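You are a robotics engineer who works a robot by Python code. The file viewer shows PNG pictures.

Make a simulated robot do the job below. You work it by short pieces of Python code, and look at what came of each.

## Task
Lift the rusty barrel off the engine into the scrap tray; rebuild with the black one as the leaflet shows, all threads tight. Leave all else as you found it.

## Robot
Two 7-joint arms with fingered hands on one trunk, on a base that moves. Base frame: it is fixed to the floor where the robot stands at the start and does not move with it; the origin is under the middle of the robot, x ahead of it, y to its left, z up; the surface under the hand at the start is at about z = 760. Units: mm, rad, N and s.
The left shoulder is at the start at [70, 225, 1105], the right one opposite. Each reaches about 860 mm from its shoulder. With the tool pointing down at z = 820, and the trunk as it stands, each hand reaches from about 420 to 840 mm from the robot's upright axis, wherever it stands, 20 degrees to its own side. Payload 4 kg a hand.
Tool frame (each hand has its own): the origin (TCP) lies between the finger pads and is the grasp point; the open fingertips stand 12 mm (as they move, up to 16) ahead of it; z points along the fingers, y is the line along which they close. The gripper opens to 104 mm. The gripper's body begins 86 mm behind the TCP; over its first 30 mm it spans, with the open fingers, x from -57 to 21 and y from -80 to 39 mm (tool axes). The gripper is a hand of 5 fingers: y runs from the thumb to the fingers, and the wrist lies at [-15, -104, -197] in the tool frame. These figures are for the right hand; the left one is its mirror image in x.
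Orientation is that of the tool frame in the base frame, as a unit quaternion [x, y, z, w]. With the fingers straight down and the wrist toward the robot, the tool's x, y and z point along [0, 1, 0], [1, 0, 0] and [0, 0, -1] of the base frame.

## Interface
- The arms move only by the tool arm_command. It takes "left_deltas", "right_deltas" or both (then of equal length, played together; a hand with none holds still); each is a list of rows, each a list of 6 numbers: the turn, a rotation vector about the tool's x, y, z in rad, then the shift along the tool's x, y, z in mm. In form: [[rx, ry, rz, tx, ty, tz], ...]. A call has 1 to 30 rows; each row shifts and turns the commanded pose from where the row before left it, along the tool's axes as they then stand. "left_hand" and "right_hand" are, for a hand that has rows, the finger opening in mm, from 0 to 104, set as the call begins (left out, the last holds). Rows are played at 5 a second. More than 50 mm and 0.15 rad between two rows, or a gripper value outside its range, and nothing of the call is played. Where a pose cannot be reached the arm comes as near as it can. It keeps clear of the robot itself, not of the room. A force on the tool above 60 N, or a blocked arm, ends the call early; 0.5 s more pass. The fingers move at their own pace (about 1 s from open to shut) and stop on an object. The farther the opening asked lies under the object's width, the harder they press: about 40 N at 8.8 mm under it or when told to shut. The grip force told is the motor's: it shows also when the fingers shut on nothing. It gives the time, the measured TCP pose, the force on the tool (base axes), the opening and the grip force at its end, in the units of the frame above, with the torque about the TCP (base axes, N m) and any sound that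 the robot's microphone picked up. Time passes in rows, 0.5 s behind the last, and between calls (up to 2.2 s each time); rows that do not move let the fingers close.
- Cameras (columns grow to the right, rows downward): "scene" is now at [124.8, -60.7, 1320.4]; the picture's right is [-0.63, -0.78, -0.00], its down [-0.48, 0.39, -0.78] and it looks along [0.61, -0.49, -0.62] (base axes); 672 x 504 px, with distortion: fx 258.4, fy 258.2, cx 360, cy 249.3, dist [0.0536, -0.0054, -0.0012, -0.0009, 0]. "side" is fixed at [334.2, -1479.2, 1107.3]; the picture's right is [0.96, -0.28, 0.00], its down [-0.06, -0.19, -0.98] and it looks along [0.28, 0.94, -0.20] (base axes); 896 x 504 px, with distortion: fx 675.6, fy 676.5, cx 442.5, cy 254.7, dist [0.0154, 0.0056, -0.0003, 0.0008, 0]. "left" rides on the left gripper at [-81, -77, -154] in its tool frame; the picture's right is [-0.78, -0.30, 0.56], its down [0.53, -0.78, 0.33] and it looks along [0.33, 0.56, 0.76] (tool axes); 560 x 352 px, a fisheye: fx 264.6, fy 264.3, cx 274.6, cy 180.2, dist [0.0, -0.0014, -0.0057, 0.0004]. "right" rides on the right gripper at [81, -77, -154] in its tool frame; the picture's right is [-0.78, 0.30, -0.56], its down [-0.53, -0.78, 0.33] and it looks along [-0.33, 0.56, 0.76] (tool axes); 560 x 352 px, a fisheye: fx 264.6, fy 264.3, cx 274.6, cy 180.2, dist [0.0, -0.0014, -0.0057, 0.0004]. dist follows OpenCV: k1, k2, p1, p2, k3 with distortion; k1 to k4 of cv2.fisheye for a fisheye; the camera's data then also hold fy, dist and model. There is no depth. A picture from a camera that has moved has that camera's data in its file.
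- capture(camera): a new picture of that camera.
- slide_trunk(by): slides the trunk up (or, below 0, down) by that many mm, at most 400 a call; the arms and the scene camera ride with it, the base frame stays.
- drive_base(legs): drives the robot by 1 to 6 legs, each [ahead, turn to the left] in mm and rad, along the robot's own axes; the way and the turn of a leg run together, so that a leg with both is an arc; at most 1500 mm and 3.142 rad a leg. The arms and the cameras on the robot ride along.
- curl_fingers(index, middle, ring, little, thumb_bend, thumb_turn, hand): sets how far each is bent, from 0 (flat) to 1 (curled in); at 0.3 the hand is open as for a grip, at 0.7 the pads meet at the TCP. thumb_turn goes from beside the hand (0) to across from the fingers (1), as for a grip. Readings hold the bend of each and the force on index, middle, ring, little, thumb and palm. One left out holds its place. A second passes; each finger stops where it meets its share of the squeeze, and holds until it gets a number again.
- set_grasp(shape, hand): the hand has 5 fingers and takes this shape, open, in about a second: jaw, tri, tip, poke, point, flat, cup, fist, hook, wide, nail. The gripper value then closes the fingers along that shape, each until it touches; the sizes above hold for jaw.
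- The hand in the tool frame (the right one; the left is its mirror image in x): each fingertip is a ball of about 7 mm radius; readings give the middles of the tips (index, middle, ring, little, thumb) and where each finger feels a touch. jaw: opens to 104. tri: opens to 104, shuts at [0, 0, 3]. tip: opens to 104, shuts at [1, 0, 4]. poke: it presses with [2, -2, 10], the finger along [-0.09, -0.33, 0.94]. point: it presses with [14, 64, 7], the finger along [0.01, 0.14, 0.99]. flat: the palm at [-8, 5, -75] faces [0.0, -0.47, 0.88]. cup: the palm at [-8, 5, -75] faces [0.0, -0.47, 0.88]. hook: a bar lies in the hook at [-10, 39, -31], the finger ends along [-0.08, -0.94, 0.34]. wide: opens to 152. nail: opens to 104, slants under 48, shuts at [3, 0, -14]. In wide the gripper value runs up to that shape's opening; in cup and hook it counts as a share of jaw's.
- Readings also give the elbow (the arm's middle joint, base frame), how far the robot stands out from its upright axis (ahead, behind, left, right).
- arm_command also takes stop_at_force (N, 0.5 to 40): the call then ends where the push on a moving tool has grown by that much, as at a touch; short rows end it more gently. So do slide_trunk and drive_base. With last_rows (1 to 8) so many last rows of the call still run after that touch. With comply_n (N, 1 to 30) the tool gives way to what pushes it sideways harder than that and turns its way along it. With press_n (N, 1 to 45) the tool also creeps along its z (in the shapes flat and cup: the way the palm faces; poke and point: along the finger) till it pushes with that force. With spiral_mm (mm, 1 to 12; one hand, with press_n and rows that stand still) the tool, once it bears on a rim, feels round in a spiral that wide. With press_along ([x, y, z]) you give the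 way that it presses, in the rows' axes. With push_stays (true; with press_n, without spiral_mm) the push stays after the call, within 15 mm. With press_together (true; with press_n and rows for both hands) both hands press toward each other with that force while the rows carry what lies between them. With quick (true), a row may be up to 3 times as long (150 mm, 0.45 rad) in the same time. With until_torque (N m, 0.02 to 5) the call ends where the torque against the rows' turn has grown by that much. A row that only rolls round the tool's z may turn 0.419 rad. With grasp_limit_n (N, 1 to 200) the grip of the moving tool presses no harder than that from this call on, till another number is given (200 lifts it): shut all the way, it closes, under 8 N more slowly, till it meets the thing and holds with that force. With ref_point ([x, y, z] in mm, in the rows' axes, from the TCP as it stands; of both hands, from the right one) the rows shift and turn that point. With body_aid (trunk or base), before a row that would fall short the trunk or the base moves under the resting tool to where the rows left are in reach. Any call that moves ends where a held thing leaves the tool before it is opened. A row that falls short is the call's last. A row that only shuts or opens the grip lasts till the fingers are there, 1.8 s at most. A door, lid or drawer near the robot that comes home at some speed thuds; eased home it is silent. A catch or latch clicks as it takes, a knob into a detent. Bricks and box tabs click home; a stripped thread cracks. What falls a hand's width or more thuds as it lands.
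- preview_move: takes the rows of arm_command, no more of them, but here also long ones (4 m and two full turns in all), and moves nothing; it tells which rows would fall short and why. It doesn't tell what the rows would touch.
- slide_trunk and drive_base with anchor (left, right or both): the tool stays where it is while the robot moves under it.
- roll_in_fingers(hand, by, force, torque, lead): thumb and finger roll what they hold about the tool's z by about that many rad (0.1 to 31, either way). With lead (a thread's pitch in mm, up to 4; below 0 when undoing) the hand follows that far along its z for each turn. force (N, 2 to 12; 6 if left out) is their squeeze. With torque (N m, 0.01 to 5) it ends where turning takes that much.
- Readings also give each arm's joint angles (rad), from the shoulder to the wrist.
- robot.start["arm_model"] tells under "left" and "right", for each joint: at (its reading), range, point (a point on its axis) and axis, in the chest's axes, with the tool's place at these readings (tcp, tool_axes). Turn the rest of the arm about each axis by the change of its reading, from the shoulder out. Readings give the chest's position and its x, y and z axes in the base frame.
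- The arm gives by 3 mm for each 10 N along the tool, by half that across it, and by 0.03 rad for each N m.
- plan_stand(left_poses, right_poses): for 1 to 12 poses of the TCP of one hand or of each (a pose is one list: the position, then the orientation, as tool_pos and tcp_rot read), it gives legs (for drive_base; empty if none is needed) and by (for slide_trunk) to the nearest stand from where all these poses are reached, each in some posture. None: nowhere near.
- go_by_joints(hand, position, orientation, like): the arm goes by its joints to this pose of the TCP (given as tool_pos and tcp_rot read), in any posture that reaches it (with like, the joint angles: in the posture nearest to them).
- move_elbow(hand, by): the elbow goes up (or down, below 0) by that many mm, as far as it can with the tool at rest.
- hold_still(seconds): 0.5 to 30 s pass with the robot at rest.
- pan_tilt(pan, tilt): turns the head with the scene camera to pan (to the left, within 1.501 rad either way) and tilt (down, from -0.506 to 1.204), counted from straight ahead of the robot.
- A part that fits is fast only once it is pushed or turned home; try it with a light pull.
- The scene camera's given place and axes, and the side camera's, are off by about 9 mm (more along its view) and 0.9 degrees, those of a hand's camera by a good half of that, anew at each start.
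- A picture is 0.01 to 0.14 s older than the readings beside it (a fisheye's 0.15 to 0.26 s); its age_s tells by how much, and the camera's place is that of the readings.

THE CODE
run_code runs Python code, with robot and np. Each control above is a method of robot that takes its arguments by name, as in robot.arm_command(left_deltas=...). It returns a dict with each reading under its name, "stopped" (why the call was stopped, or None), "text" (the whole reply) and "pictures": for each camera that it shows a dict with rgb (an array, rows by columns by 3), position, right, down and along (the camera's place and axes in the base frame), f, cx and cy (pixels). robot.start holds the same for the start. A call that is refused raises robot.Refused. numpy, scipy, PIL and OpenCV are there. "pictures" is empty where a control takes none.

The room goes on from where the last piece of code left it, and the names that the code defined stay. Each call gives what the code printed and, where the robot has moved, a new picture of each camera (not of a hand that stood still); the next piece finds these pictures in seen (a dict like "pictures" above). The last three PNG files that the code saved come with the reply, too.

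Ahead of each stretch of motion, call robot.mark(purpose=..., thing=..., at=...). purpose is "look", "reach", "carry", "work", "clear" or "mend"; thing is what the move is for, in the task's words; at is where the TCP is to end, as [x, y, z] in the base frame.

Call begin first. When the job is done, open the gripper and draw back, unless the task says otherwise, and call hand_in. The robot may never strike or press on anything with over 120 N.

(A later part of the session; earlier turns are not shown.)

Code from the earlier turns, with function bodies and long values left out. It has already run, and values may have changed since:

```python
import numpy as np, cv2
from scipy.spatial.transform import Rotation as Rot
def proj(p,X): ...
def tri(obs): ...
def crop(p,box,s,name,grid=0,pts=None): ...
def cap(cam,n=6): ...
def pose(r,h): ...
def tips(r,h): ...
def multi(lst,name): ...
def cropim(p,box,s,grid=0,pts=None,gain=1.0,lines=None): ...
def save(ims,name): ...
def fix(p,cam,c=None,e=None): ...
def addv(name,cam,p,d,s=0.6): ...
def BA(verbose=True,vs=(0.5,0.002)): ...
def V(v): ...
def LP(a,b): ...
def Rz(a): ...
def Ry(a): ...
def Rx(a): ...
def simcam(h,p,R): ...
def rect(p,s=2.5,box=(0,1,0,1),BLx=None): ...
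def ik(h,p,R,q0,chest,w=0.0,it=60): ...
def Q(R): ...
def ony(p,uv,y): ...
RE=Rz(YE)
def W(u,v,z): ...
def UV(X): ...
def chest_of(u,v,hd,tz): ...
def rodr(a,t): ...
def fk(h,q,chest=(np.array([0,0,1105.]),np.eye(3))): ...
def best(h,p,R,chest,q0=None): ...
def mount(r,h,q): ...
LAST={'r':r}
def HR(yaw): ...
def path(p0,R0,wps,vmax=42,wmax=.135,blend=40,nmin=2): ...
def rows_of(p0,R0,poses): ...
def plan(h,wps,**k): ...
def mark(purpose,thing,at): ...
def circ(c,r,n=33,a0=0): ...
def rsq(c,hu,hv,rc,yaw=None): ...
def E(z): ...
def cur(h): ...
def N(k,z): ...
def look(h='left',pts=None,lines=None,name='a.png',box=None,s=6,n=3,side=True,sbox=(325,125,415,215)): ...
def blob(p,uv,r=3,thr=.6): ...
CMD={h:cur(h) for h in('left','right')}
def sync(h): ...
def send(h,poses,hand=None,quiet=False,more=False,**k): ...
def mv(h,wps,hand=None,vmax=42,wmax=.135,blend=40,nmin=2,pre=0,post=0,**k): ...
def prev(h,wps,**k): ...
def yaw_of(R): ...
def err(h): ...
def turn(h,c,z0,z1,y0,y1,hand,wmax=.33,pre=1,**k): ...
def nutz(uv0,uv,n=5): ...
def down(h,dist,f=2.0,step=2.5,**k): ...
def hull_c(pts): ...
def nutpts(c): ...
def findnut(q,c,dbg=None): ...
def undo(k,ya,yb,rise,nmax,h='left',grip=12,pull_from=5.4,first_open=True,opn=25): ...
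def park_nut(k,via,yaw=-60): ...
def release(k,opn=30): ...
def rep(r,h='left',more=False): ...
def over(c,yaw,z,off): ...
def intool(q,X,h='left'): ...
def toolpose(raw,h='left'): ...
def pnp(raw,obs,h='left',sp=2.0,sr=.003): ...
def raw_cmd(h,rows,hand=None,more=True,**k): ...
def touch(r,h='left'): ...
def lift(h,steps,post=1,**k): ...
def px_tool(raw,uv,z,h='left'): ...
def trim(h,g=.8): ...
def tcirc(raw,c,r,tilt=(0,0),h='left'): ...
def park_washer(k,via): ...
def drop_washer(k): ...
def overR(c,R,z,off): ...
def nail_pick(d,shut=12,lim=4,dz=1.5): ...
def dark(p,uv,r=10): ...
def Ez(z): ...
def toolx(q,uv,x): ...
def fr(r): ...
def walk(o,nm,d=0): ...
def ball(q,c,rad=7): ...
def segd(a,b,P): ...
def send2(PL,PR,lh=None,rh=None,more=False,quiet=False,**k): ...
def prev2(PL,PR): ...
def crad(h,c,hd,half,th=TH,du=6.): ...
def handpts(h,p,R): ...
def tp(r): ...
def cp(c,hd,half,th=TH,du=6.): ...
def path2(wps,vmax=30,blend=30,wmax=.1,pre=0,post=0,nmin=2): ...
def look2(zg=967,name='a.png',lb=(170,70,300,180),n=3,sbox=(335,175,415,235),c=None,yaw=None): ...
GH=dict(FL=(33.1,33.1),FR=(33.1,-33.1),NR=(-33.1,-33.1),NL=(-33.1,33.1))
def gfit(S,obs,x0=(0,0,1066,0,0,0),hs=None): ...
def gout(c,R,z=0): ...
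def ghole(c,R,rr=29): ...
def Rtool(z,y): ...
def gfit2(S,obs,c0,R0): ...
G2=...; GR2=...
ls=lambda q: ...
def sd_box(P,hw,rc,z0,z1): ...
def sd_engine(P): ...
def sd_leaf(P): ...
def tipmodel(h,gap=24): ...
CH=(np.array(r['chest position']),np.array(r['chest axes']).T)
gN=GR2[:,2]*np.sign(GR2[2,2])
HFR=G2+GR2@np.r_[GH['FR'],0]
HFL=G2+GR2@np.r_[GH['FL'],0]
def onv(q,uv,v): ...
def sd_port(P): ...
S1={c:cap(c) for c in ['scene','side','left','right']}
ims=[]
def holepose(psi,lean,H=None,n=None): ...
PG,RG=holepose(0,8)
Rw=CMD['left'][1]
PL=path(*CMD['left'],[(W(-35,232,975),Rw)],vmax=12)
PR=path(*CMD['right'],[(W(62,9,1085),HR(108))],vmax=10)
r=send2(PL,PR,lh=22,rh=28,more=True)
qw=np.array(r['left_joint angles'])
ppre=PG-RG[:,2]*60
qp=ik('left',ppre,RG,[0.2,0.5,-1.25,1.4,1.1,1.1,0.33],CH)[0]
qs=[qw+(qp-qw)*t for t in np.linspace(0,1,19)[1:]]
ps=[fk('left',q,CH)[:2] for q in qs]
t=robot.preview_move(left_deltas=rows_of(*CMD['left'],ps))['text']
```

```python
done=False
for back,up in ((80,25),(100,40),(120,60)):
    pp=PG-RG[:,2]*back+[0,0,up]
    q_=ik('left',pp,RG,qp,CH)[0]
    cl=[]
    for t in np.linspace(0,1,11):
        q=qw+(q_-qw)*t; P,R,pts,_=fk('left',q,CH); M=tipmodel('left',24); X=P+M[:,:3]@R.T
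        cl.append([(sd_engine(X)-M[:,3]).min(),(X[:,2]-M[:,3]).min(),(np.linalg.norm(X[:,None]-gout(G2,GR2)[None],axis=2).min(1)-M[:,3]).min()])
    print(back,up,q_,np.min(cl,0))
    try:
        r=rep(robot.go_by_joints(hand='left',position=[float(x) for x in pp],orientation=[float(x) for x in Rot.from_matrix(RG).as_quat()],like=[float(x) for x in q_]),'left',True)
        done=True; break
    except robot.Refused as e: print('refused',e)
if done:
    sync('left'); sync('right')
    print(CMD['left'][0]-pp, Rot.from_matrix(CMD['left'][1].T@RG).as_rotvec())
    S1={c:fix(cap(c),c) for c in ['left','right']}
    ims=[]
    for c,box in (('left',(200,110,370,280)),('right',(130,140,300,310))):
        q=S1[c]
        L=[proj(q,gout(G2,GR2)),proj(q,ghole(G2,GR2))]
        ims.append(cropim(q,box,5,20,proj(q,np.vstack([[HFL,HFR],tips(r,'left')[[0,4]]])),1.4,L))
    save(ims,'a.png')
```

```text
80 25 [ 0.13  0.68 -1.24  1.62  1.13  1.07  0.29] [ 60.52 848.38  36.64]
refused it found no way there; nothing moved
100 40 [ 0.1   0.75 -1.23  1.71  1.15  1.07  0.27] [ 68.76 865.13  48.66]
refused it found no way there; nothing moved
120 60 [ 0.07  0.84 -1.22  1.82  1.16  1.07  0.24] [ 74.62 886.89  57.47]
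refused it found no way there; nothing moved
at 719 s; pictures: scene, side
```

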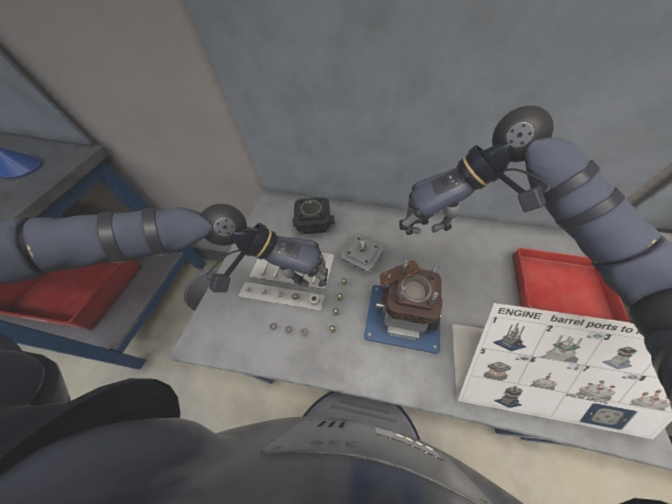

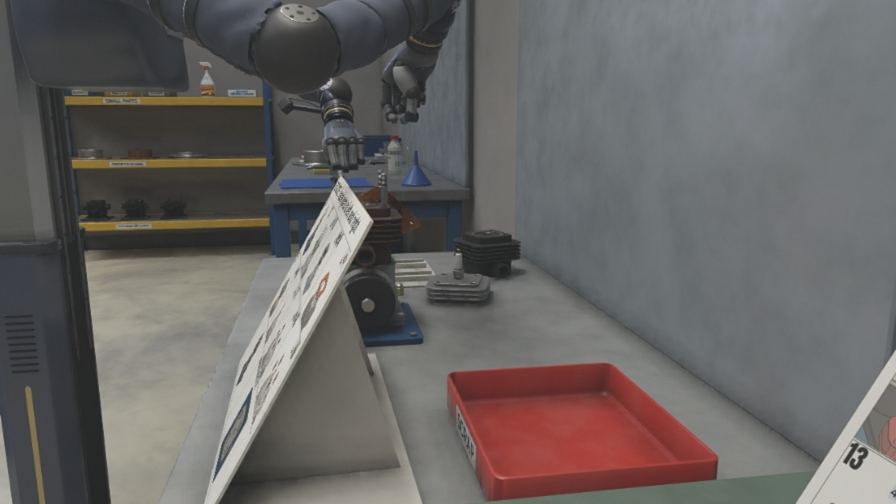

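```python
def flatpose(f,Hend=None):
    # f=0 hanging .. 1 flat
    ax=np.cross(gN,[0,0,1.]); ang=np.arccos(gN[2]); ax/=np.linalg.norm(ax)
    return Rot.from_rotvec(ax*ang*f).as_matrix()
Hend=W(70,87,966.6)
Rend=flatpose(1)@RG; pend=Hend-Rend@np.array([-.5,0,3.3])
print(RE.T@Rend)
ppre=PG-RG[:,2]*60
ps=path(*CMD['left'],[(ppre,RG)],vmax=60,wmax=.2)+[(PG,RG)]+path(PG,RG,[(pend,Rend)],vmax=60,wmax=.2)
t=robot.preview_move(left_deltas=rows_of(*CMD['left'],ps))['text']; print(len(ps),t[:900])
q=qw.copy()
for p,R in ps:
    q,e1,e2,pts=ik('left',p,R,q,CH); print(q,round(e1,1),round(e2,3),UV(pts[3]))
print(best('left',pend,Rend,CH,qp)[:2])
```

```text
[[ 0.74  0.09  0.66]
 [ 0.67 -0.1  -0.73]
 [-0.    0.99 -0.14]]
18 every row is in reach
left fingertips at the last pose, as now bent (base frame): [[599.0, -314.0, 980.0], [576.0, -265.0, 969.0], [585.0, -248.0, 967.0], [589.0, -236.0, 967.0], [597.0, -308.0, 946.0]]
[ 0.9   1.21 -1.44  2.05  1.91 -0.59 -1.04] 0.0 0.0 [-226.72  596.65 1244.73]
[ 0.77  1.21 -1.38  2.01  2.14 -0.47 -1.22] 0.0 0.0 [-236.91  596.8  1233.  ]
[ 0.57  1.18 -1.24  1.97  2.45 -0.4  -1.5 ] 0.0 0.0 [-251.51  593.59 1210.83]
[ 0.33  1.12 -1.04  1.92  2.73 -0.39 -1.75] 0.0 0.0 [-272.67  584.6  1178.76]
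[ 0.09  1.   -0.81  1.86  2.84 -0.43 -1.87] 0.0 0.0 [-304.08  564.73 1136.84]
[-0.1   0.82 -0.6   1.8   2.83 -0.48 -1.88] 0.0 0.0 [-342.07  529.18 1092.21]
[-0.21  0.64 -0.48  1.73  2.84 -0.54 -1.91] 0.0 0.0 [-373.03  485.48 1058.  ]
[-0.27  0.45 -0.38  1.66  2.84 -0.61 -1.92] 0.0 0.0 [-398.93  433.02 1032.07]
[-0.31  0.26 -0.3   1.57  2.84 -0.68 -1.93] 0.0 0.0 [-417.13  375.93 1015.88]
[-0.33  0.12 -0.24  1.51  2.84 -0.74 -1.93] 0.0 0.0 [-425.33  330.83 1009.84]
[-0.34  0.05 -0.2   1.47  2.84 -0.77 -1.93] 0.0 0.0 [-427.46  308.38 1008.78]
[-0.22 -0.05 -0.24  1.34  2.82 -0.76 -1.99] 0.0 0.0 [-389.99  274.38 1001.02]
[-0.21 -0.04 -0.23  1.34  2.79 -0.79 -2.03] 0.0 0.0 [-385.83  277.37 1000.2 ]
[-0.18 -0.02 -0.22  1.34  2.74 -0.85 -2.12] 0.0 0.0 [-377.29  284.32  998.73]
[-0.15  0.   -0.22  1.35  2.68 -0.91 -2.22] 0.0 0.0 [-367.67  293.37  997.51]
[-0.12  0.04 -0.21  1.36  2.62 -0.95 -2.31] 0.0 0.0 [-358.    303.71  996.85]
[-0.1   0.06 -0.21  1.38  2.57 -0.98 -2.38] 0.0 0.0 [-350.59  312.43  996.79]
[-0.09  0.08 -0.21  1.39  2.55 -0.99 -2.41] 0.0 0.0 [-346.91  317.01  996.92]
(np.float64(0.972929158494398), array([ 0.37,  0.57, -1.25,  1.39,  0.71,  1.03, -0.09]))
at 719 s; pictures: scene, side
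```

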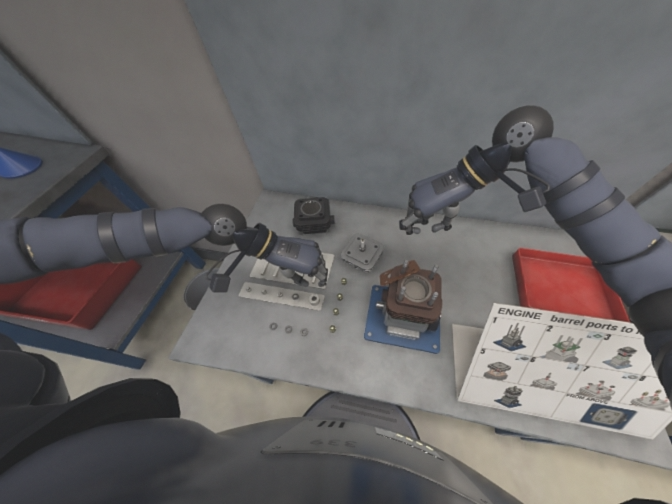

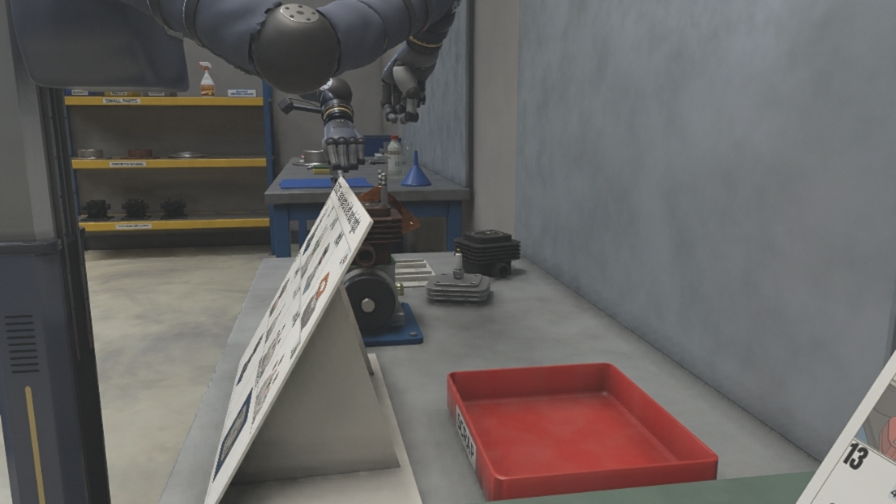

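```python
ppre=PG-RG[:,2]*50
wps=[(PG-RG[:,2]*85+[0,0,12],RG),(ppre,RG)]
ps=path(*CMD['left'],wps)
M=tipmodel('left',24); cl=[]
for P,R in ps:
    X=P+M[:,:3]@R.T
    cl.append([(sd_engine(X)-M[:,3]).min(),(X[:,2]-M[:,3]).min(),(np.linalg.norm(X[:,None]-gout(G2,GR2)[None],axis=2).min(1)-M[:,3]).min()])
print(len(ps),np.min(cl,0))
assert np.min(cl,0)[2]>15
r=mv('left',wps,post=2,more=True)
print(cur('left')[0]-ppre, Rot.from_matrix(cur('left')[1].T@RG).as_rotvec())
S1={c:fix(cap(c),c) for c in ['left','right']}
ims=[]
for c,box in (('left',(200,110,370,280)),('right',(130,140,300,310))):
    q=S1[c]
    L=[proj(q,gout(G2,GR2)),proj(q,ghole(G2,GR2))]
    ims.append(cropim(q,box,5,20,proj(q,np.vstack([[HFL,HFR],tips(r,'left')[[0,4]]])),1.4,L))
save(ims,'a.png')
```

```text
16 [ 39.66 820.72  28.  ]
t 722.6 left uvz [ 19.44 112.91 916.2 ] rpy [-83.64 -32.76  26.11] F [-0.45  0.45  0.4 ] M [-0.01 -0.01 -0.01] gap 21.6 grip 0.1 stop: None
    ff [0.0, 0.1, 0.0, 0.0, 0.0, 0.0] tips [0.1, 17.9, 3.7] [0.3, -19.2, 2.8] q [-0.332, -0.035, -0.134, 1.452, 2.697, -0.796, -1.855] elbow [-426.24  284.04 1005.9 ] chest z 1326.4 ['f: [2.094, -1.396]']
[-1.17 -1.49 -1.72] [-0. -0. -0.]
at 723 s; pictures: scene, left, side, a.png
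```

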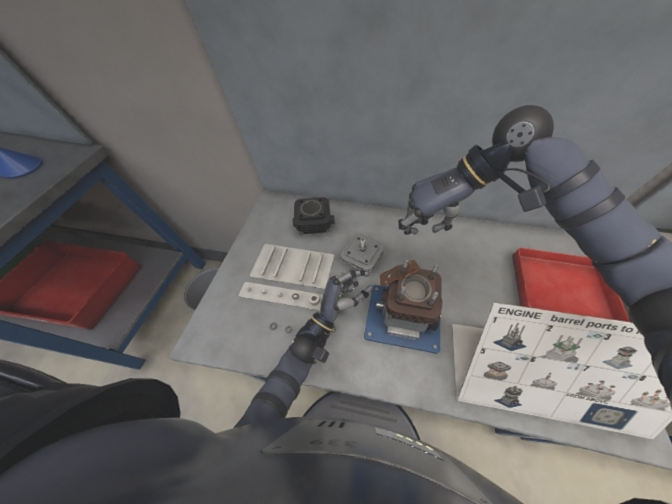

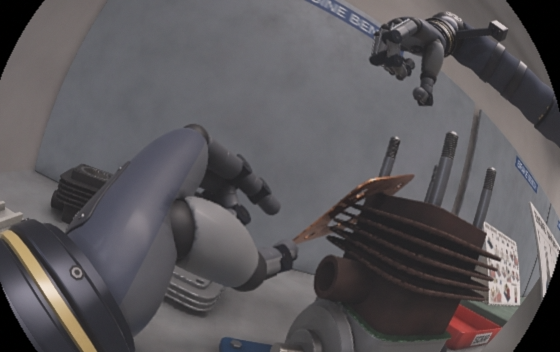

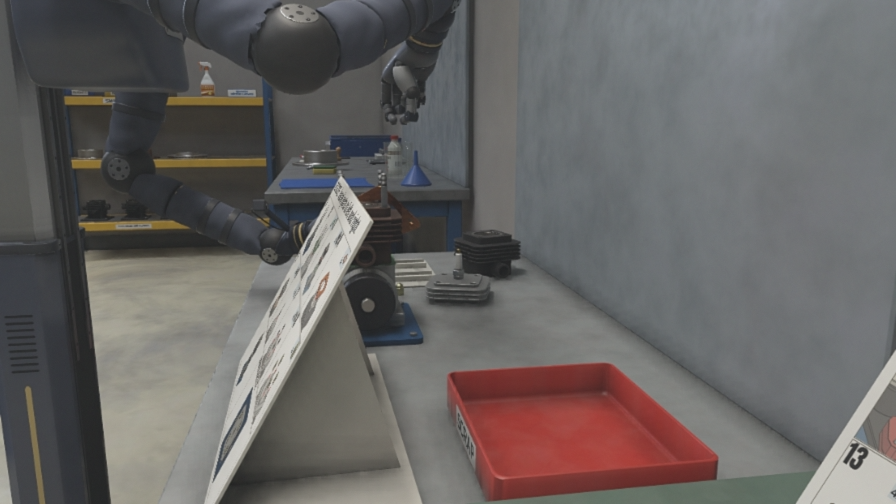

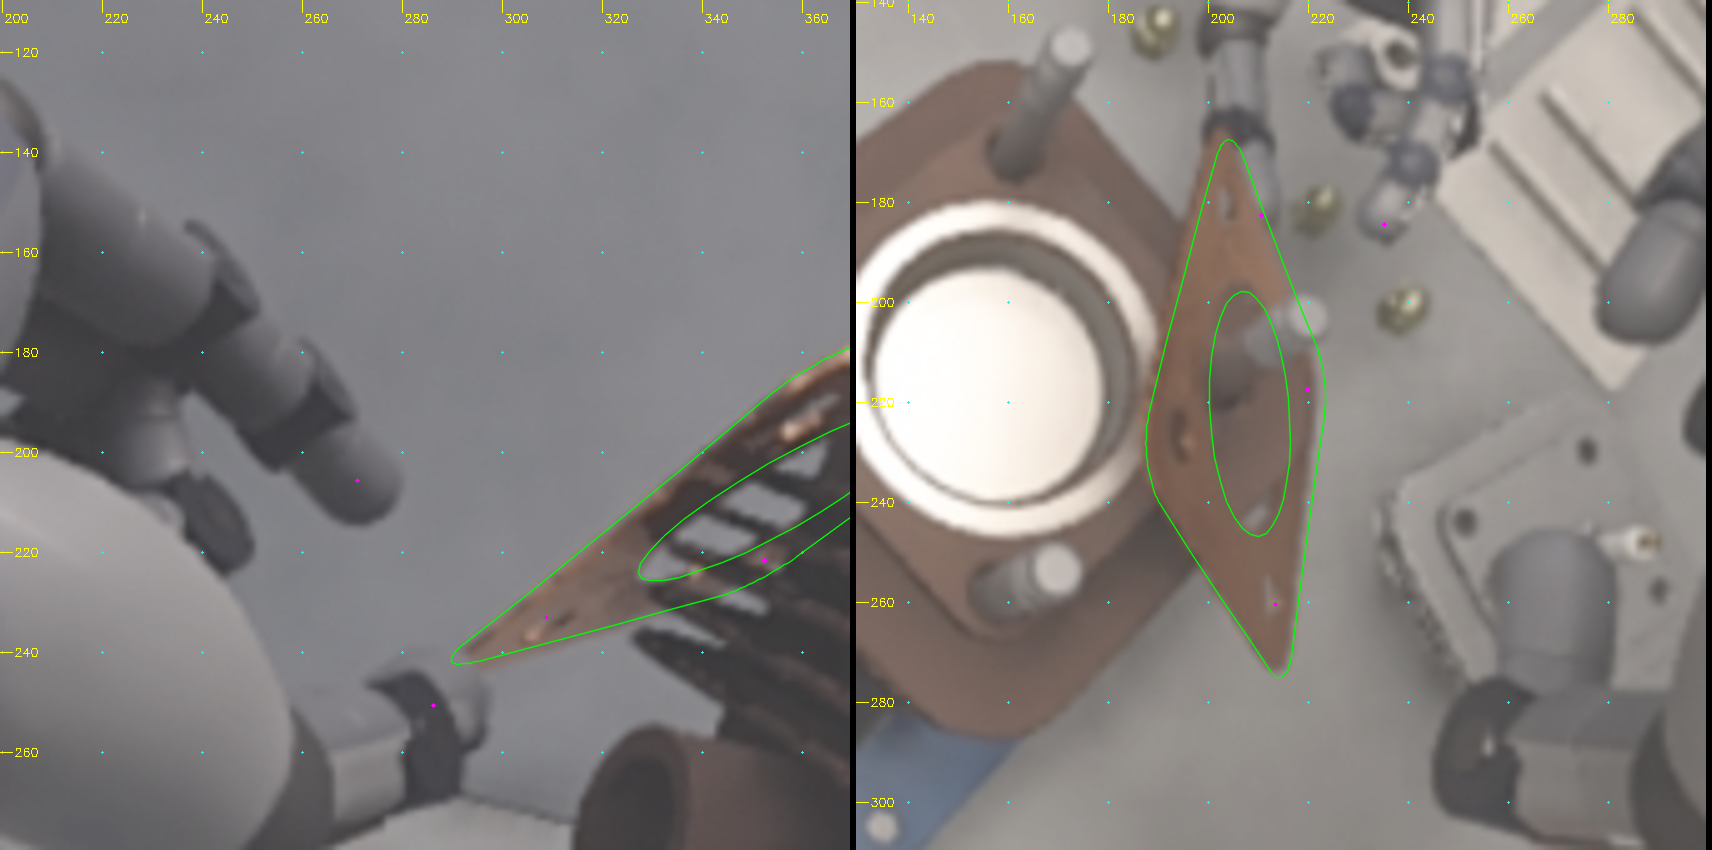

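```python
trim('left',.9)
M=tipmodel('left',16); X=PG+M[:,:3]@RG.T
print(np.round(sd_engine(X)-M[:,3]),np.round(sd_port(X)-M[:,3]))
r=mv('left',[(PG,RG)],hand=16,vmax=6,post=2,stop_at_force=3,more=True)
print(RG.T@(cur('left')[0]-PG))
def lk(box=(230,170,330,260),s=9,G=None,pts=None,name='a.png',rb=(160,150,260,280)):
    global S1
    r=LAST['r']; S1={c:fix(cap(c),c) for c in ['left','right']}; ims=[]
    for c,b,sc in (('left',box,s),('right',rb,6)):
        q=S1[c]; L=None if G is None else [proj(q,gout(*G)),proj(q,ghole(*G))]
        P=np.vstack([tips(r,'left')[[0,4]],tips(r,'right')[[0,4]]]+([] if pts is None else [pts]))
        ims.append(cropim(q,b,sc,10,proj(q,P),1.4,L))
    save(ims,name)
lk(G=(G2,GR2),pts=[HFL])
```

```text
[ 17.  28.  50.  74.  51.  62.  73.  67.  79.  95.   4.  13.  32.  51.  68.  90. 132.  83. 102.] [ 45.  50.  62.  71.  56.  63.  69.  53.  63.  85.  20.   2.  18.  39.  54.  83. 133. 109. 116.]
t 725.4 left uvz [ 48.75  75.2  913.8 ] rpy [-84.14 -32.64  26.43] F [-0.53  0.24  0.  ] M [-0.01 -0.03  0.  ] gap 16.6 grip 0.0 stop: None
    ff [0.0, 0.0, 0.1, 0.1, 0.0, 0.1] tips [0.3, 15.0, 4.2] [-0.7, -15.7, 2.7] q [-0.222, -0.045, -0.243, 1.347, 2.833, -0.752, -1.995] elbow [-388.98  275.58  998.3 ] chest z 1326.2 ['of: [1.92, -1.396]']
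[ 0.3  -0.4  -1.94]
at 725 s; pictures: scene, left, side, a.png
```

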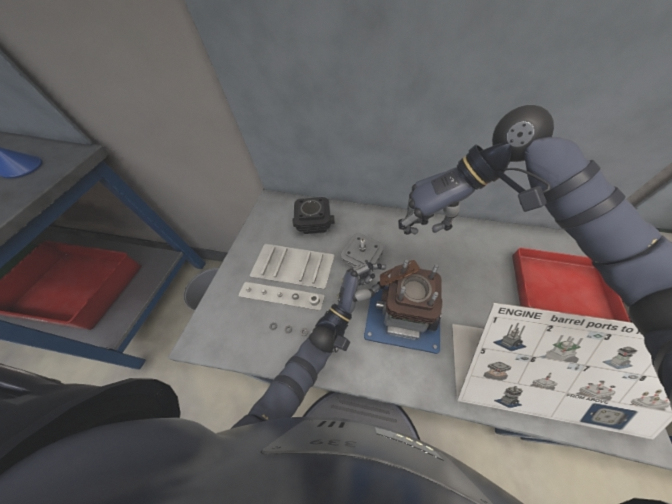

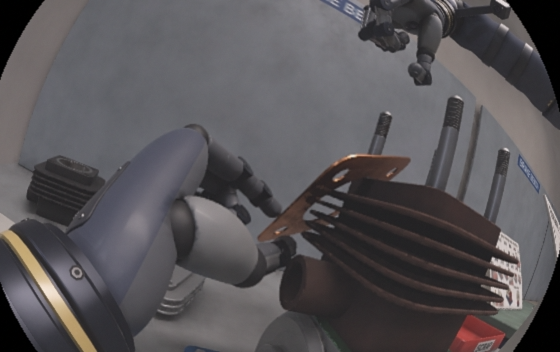

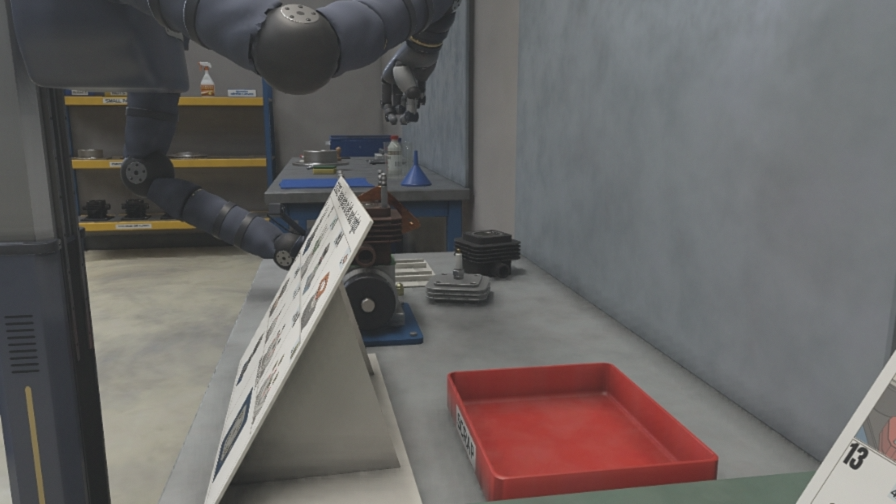

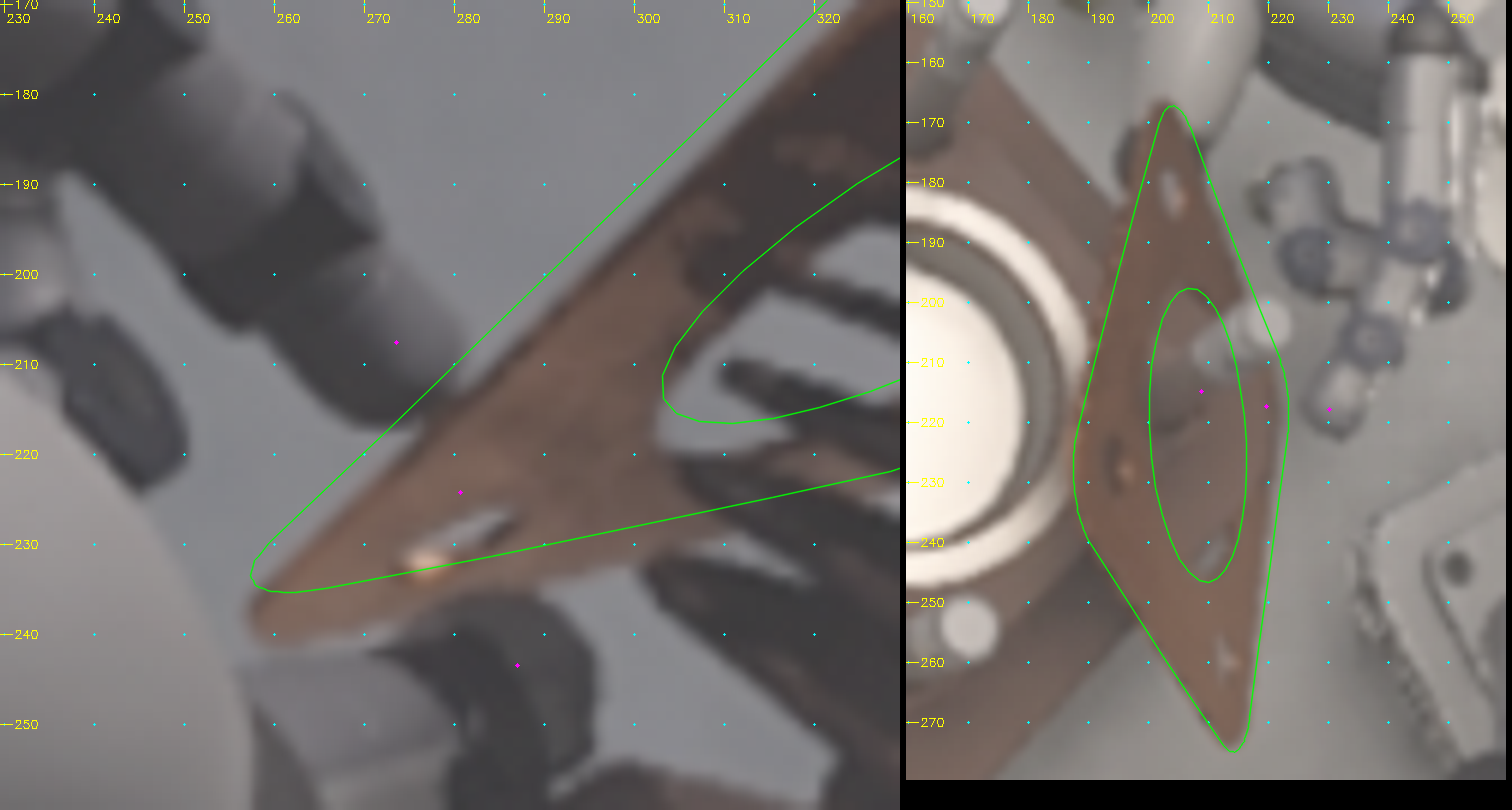

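```python
r=send('left',[CMD['left']]*6,hand=0,grasp_limit_n=5,more=True); print(touch(r))
lk(G=(G2,GR2),pts=[HFL])
```

```text
t 727.5 left uvz [ 48.61  75.59 913.6 ] rpy [-84.11 -32.49  26.4 ] F [ 0.73 -1.13  0.2 ] M [-0.01 -0.01 -0.01] gap 0.0 grip 2.5 stop: None
    ff [0.4, 0.0, 0.0, 0.1, 0.6, 0.0] tips [-2.3, 2.0, 4.2] [-1.1, -7.1, 2.9] q [-0.222, -0.045, -0.243, 1.347, 2.833, -0.752, -1.995] elbow [-388.98  275.58  998.3 ] chest z 1326.2 ['of: [1.92, -1.396]']
['left_touch: [[-2.9, -0.8, 1.5], -, -, -, [-0.2, -3.1, 2.1]]']
at 728 s; pictures: scene, left, side, a.png
```

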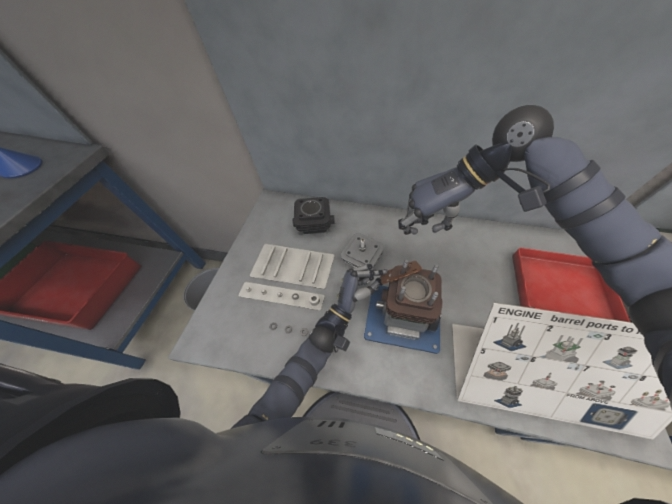

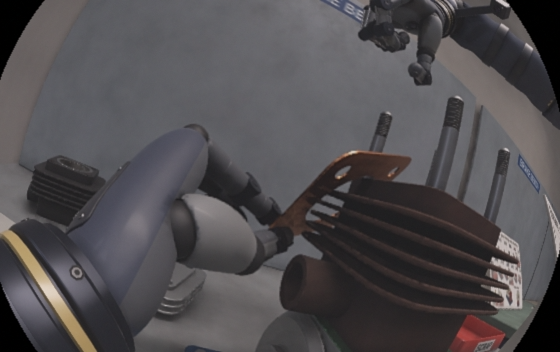

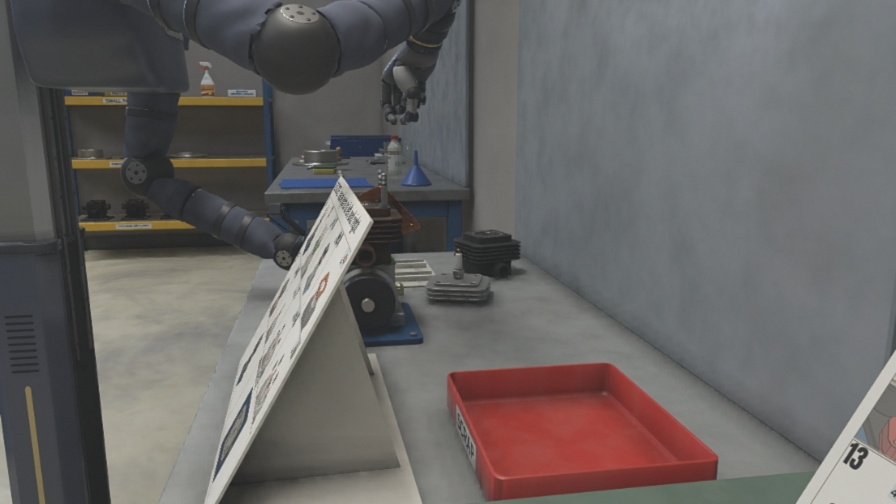

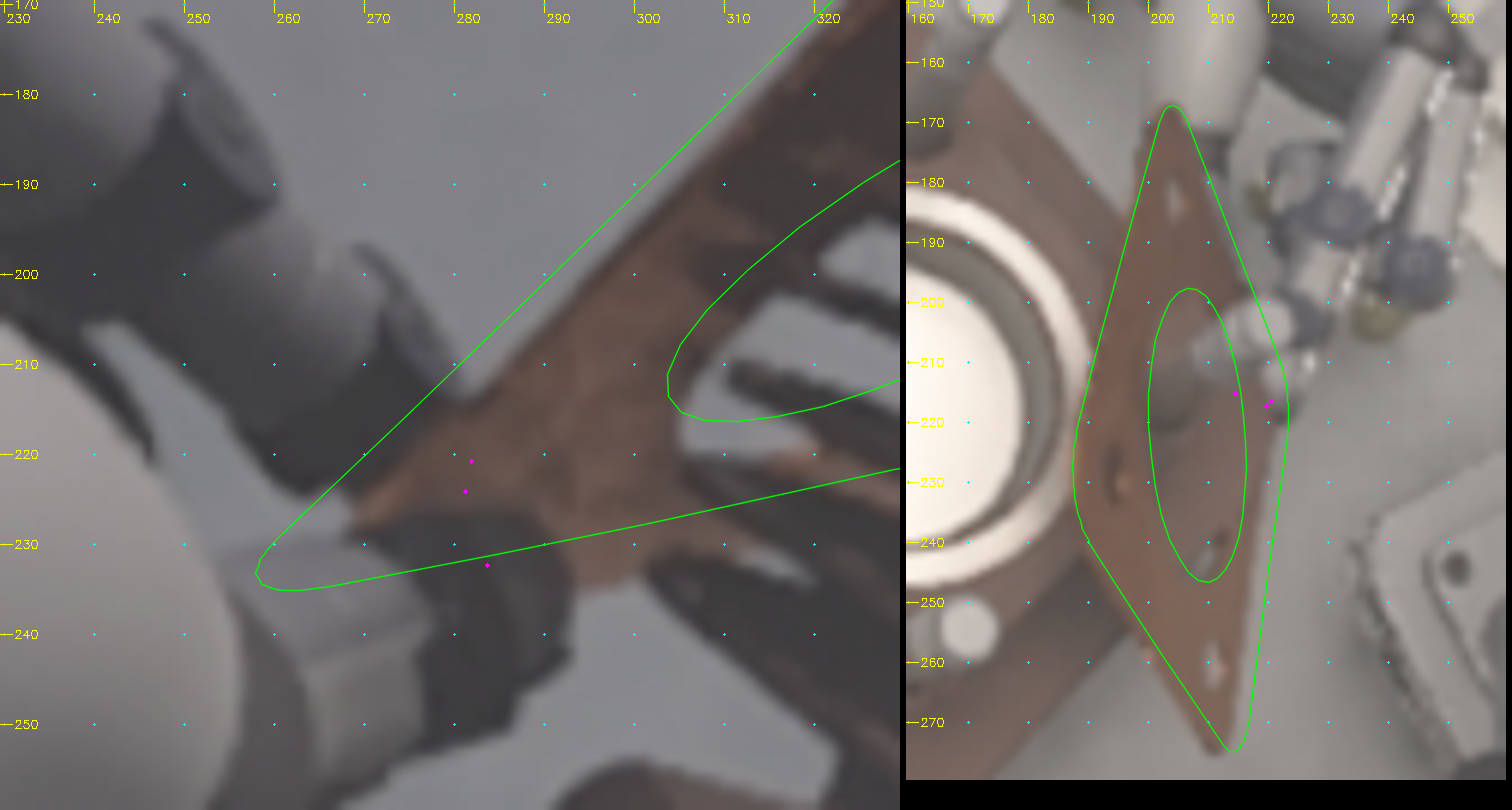

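```python
r=send('left',[CMD['left']]*5,hand=0,grasp_limit_n=14,more=True); print(touch(r))
lk(G=(G2,GR2),pts=[HFL])
```

```text
t 729.8 left uvz [ 49.97  76.94 915.5 ] rpy [-84.14 -32.64  26.43] F [ 0.28 -0.67 -0.4 ] M [-0.04  0.01  0.  ] gap 0.0 grip 13.7 stop: None
    ff [0.0, 0.0, 0.0, 0.0, 0.1, 0.0] tips [-3.9, -9.5, -0.5] [4.4, 6.9, -1.3] q [-0.222, -0.044, -0.243, 1.347, 2.833, -0.752, -1.993] elbow [-389.93  277.79 1000.9 ] chest z 1326.2 ['of: [1.92, -1.396]']
[]
at 730 s; pictures: scene, side, a.png
```

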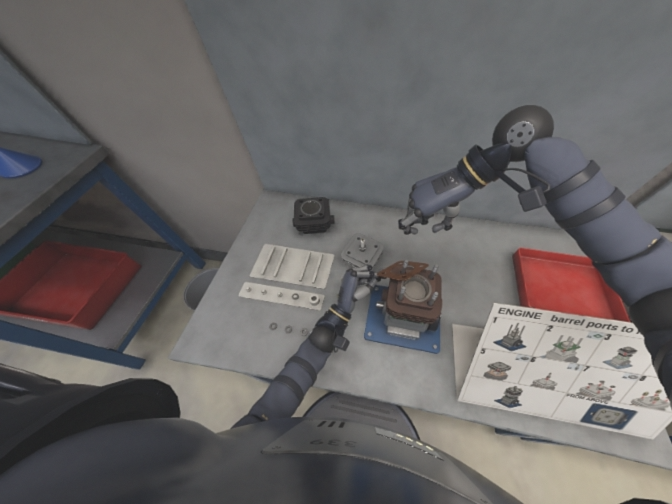

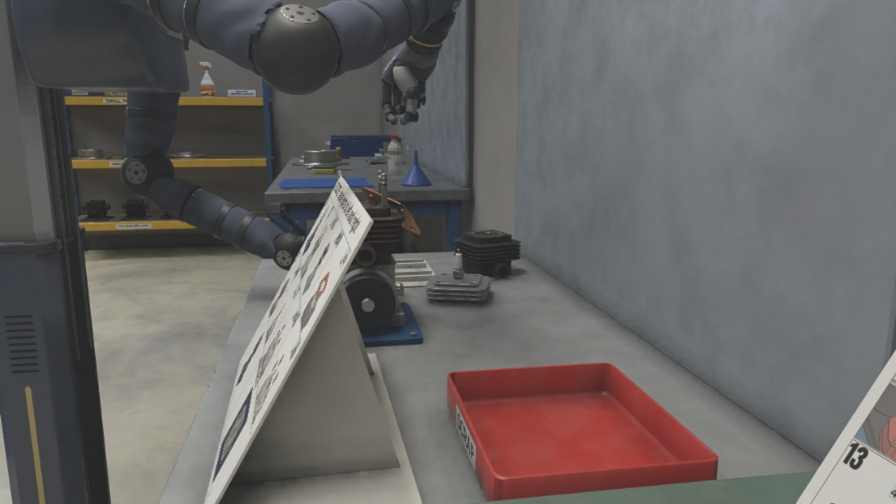

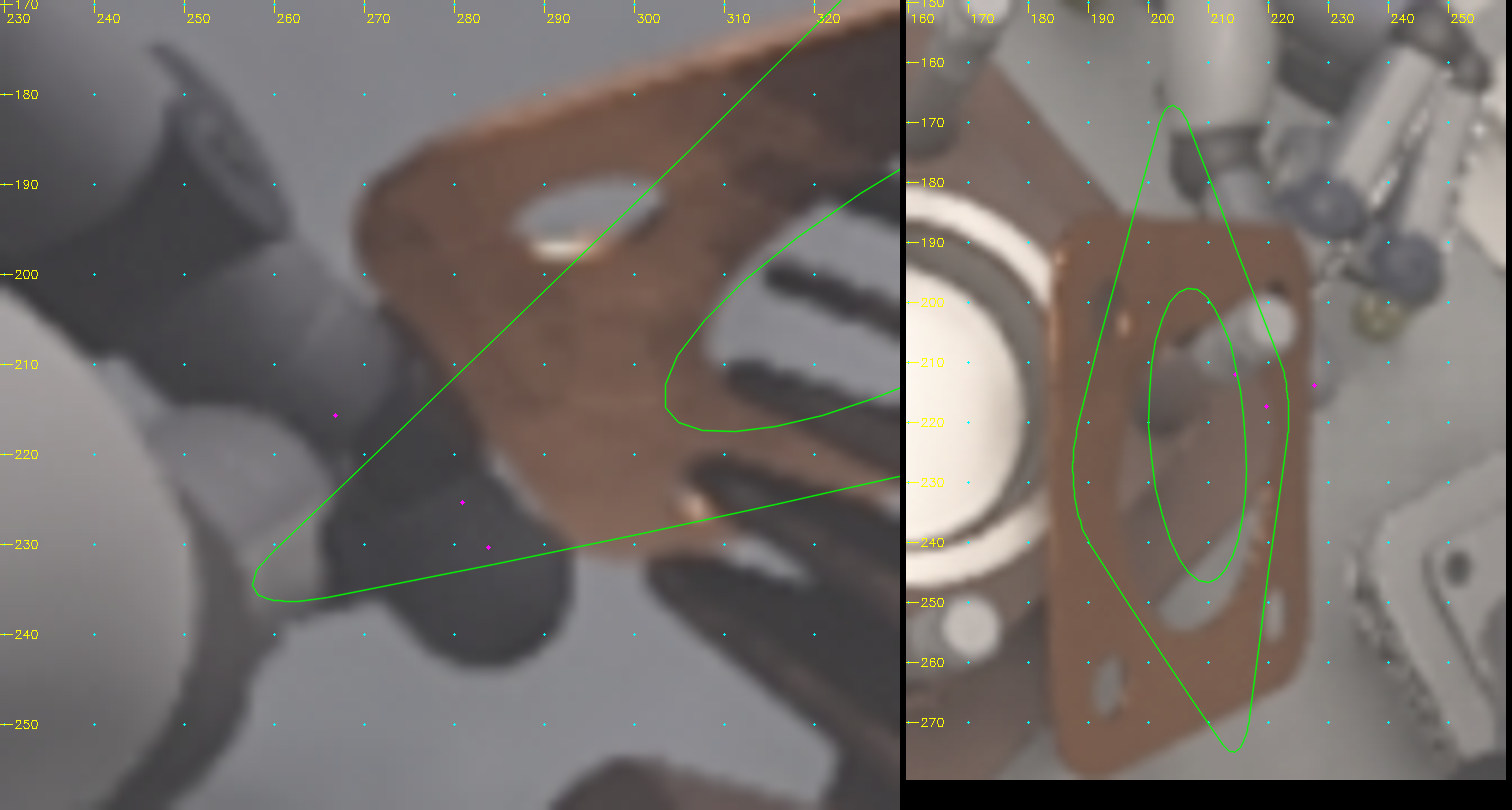

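```python
S1={c:fix(cap(c),c) for c in ['left','right','scene','side']}
save([cropim(S1['left'],(250,130,430,250),5,10,None,1.4),cropim(S1['right'],(160,160,260,290),6,10,None,1.4)],'a.png')
save([cropim(S1['scene'],(350,240,450,320),8,10,None,1.4),cropim(S1['side'],(350,165,440,245),8,10,None,1.4)],'b.png')
```

```text
at 730 s; pictures: a.png, b.png
```

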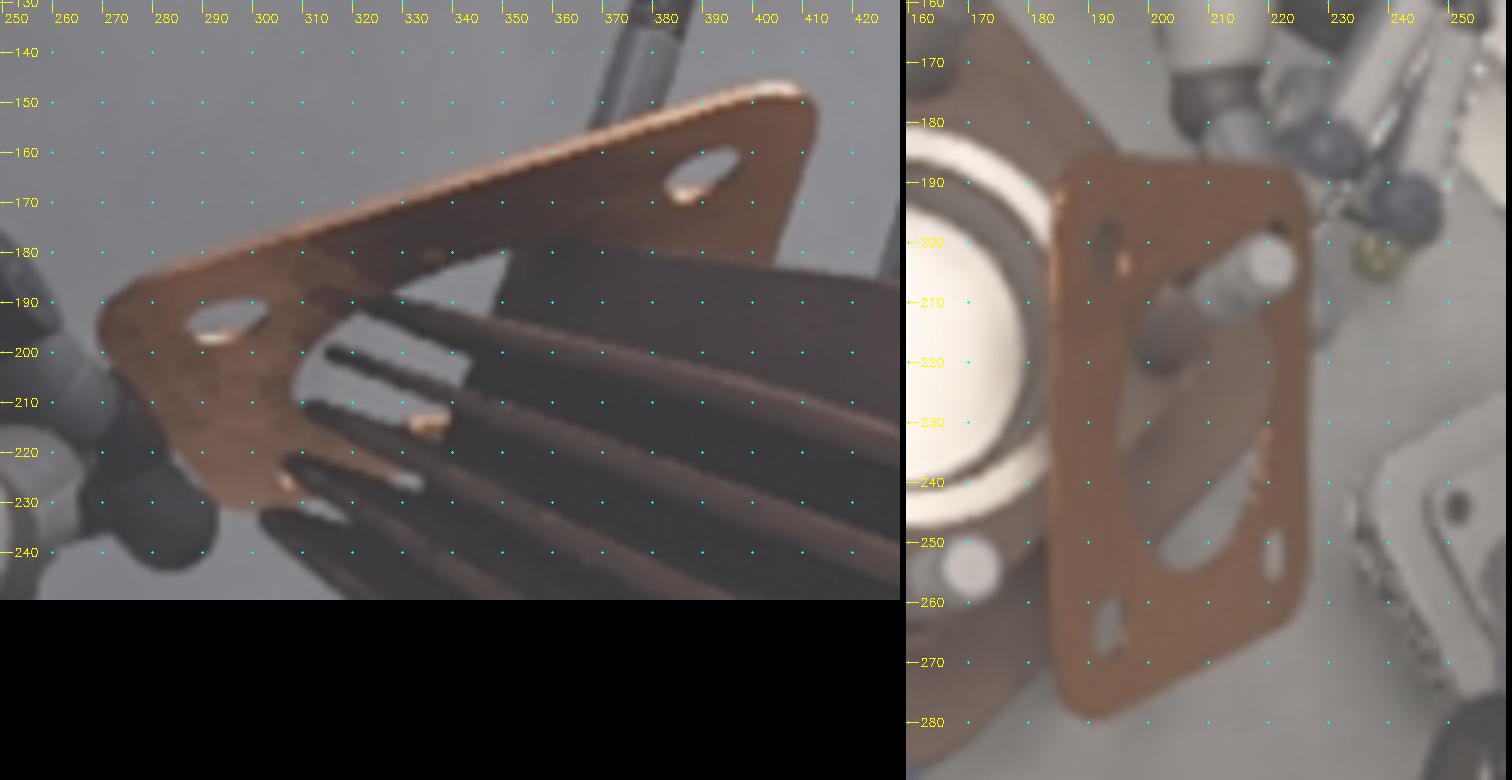

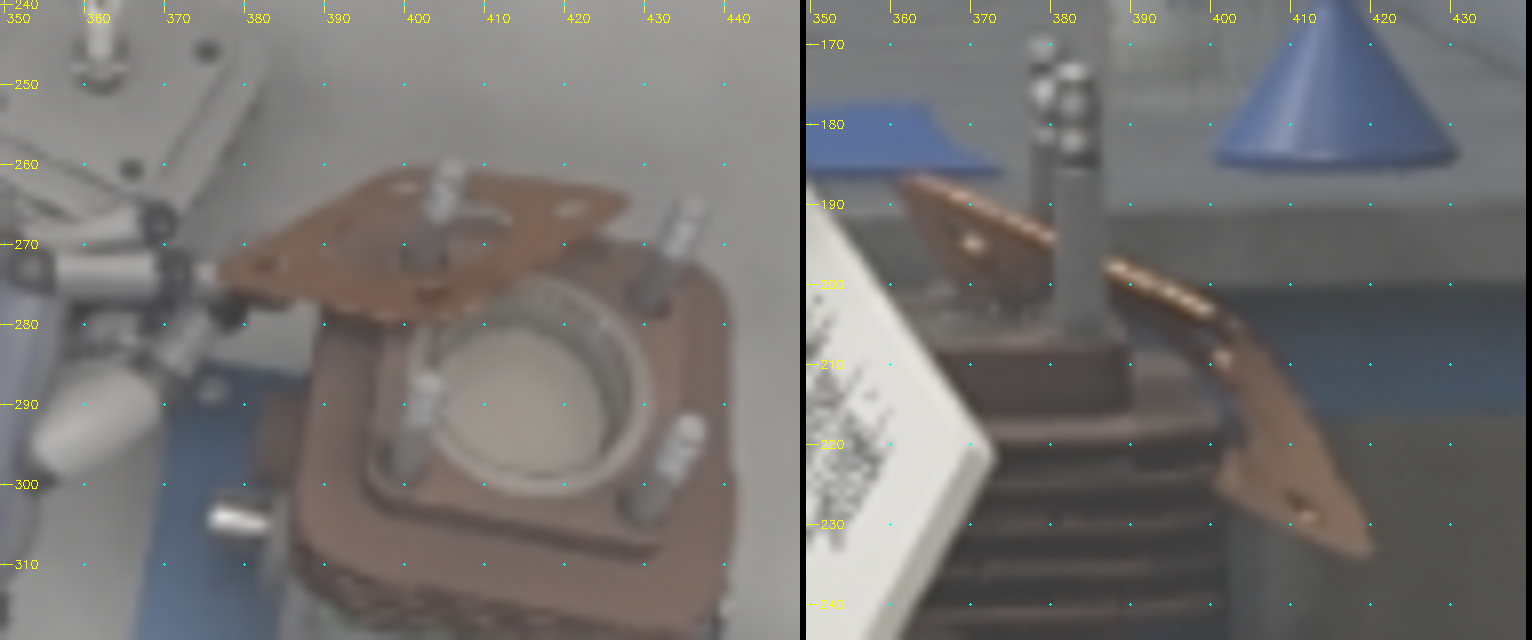

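```python
obs=[('right','NR',(193.7,201.5)),('right','FR',(193.7,264.5)),('right','FL',(221,252)),('left','NL',(295,194)),('left','NR',(390,164)),('scene','NL',(382.5,272.5)),('scene','NR',(403.5,276)),('scene','FR',(421,265.5)),('scene','FL',(400,263))]
R0=Rot.from_rotvec(gN*-.7).as_matrix()@GR2
G3,GR3=gfit2(S1,obs,G2,R0)
HO=lambda c,R:{k:c+R@np.r_[GH[k],0] for k in GH}
print({k:UV(v) for k,v in HO(G3,GR3).items()})
ims=[]
for c,b,s in (('left',(250,130,430,250),5),('right',(160,160,260,290),6)):
    q=S1[c]; ims.append(cropim(q,b,s,10,proj(q,list(HO(G3,GR3).values())),1.4,[proj(q,gout(G3,GR3)),proj(q,ghole(G3,GR3))]))
save(ims,'a.png')
r=LAST['r']; print([UV(t) for t in tips(r,'left')], r['left_bend'])
```

```text
c [ 48.25  32.65 949.17] normal [0.59 0.35 0.73] tilt 43.147728653947006 rms 0.657680750833218
   FL [ 97.8   36.71 907.19]
   FR [ 65.76 -28.25 963.93]
   NR [ -1.3   28.58 991.14]
   NL [ 30.74  93.55 934.4 ]
{'FL': array([ 83.9 ,  35.57, 918.97]), 'FR': array([ 60.84, -11.17, 959.79]), 'NR': array([ 12.6 ,  29.72, 979.36]), 'NL': array([ 35.66,  76.46, 938.54])}
[array([ 41.56,  71.79, 912.59]), array([ 19.11, 126.17, 912.54]), array([ 21.14, 138.56, 898.46]), array([ 24.03, 146.83, 889.36]), array([ 55.84,  82.7 , 916.54])] [0.74, 1.0, 1.0, 1.0, 0.7, 1.0]
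at 730 s; pictures: a.png
```

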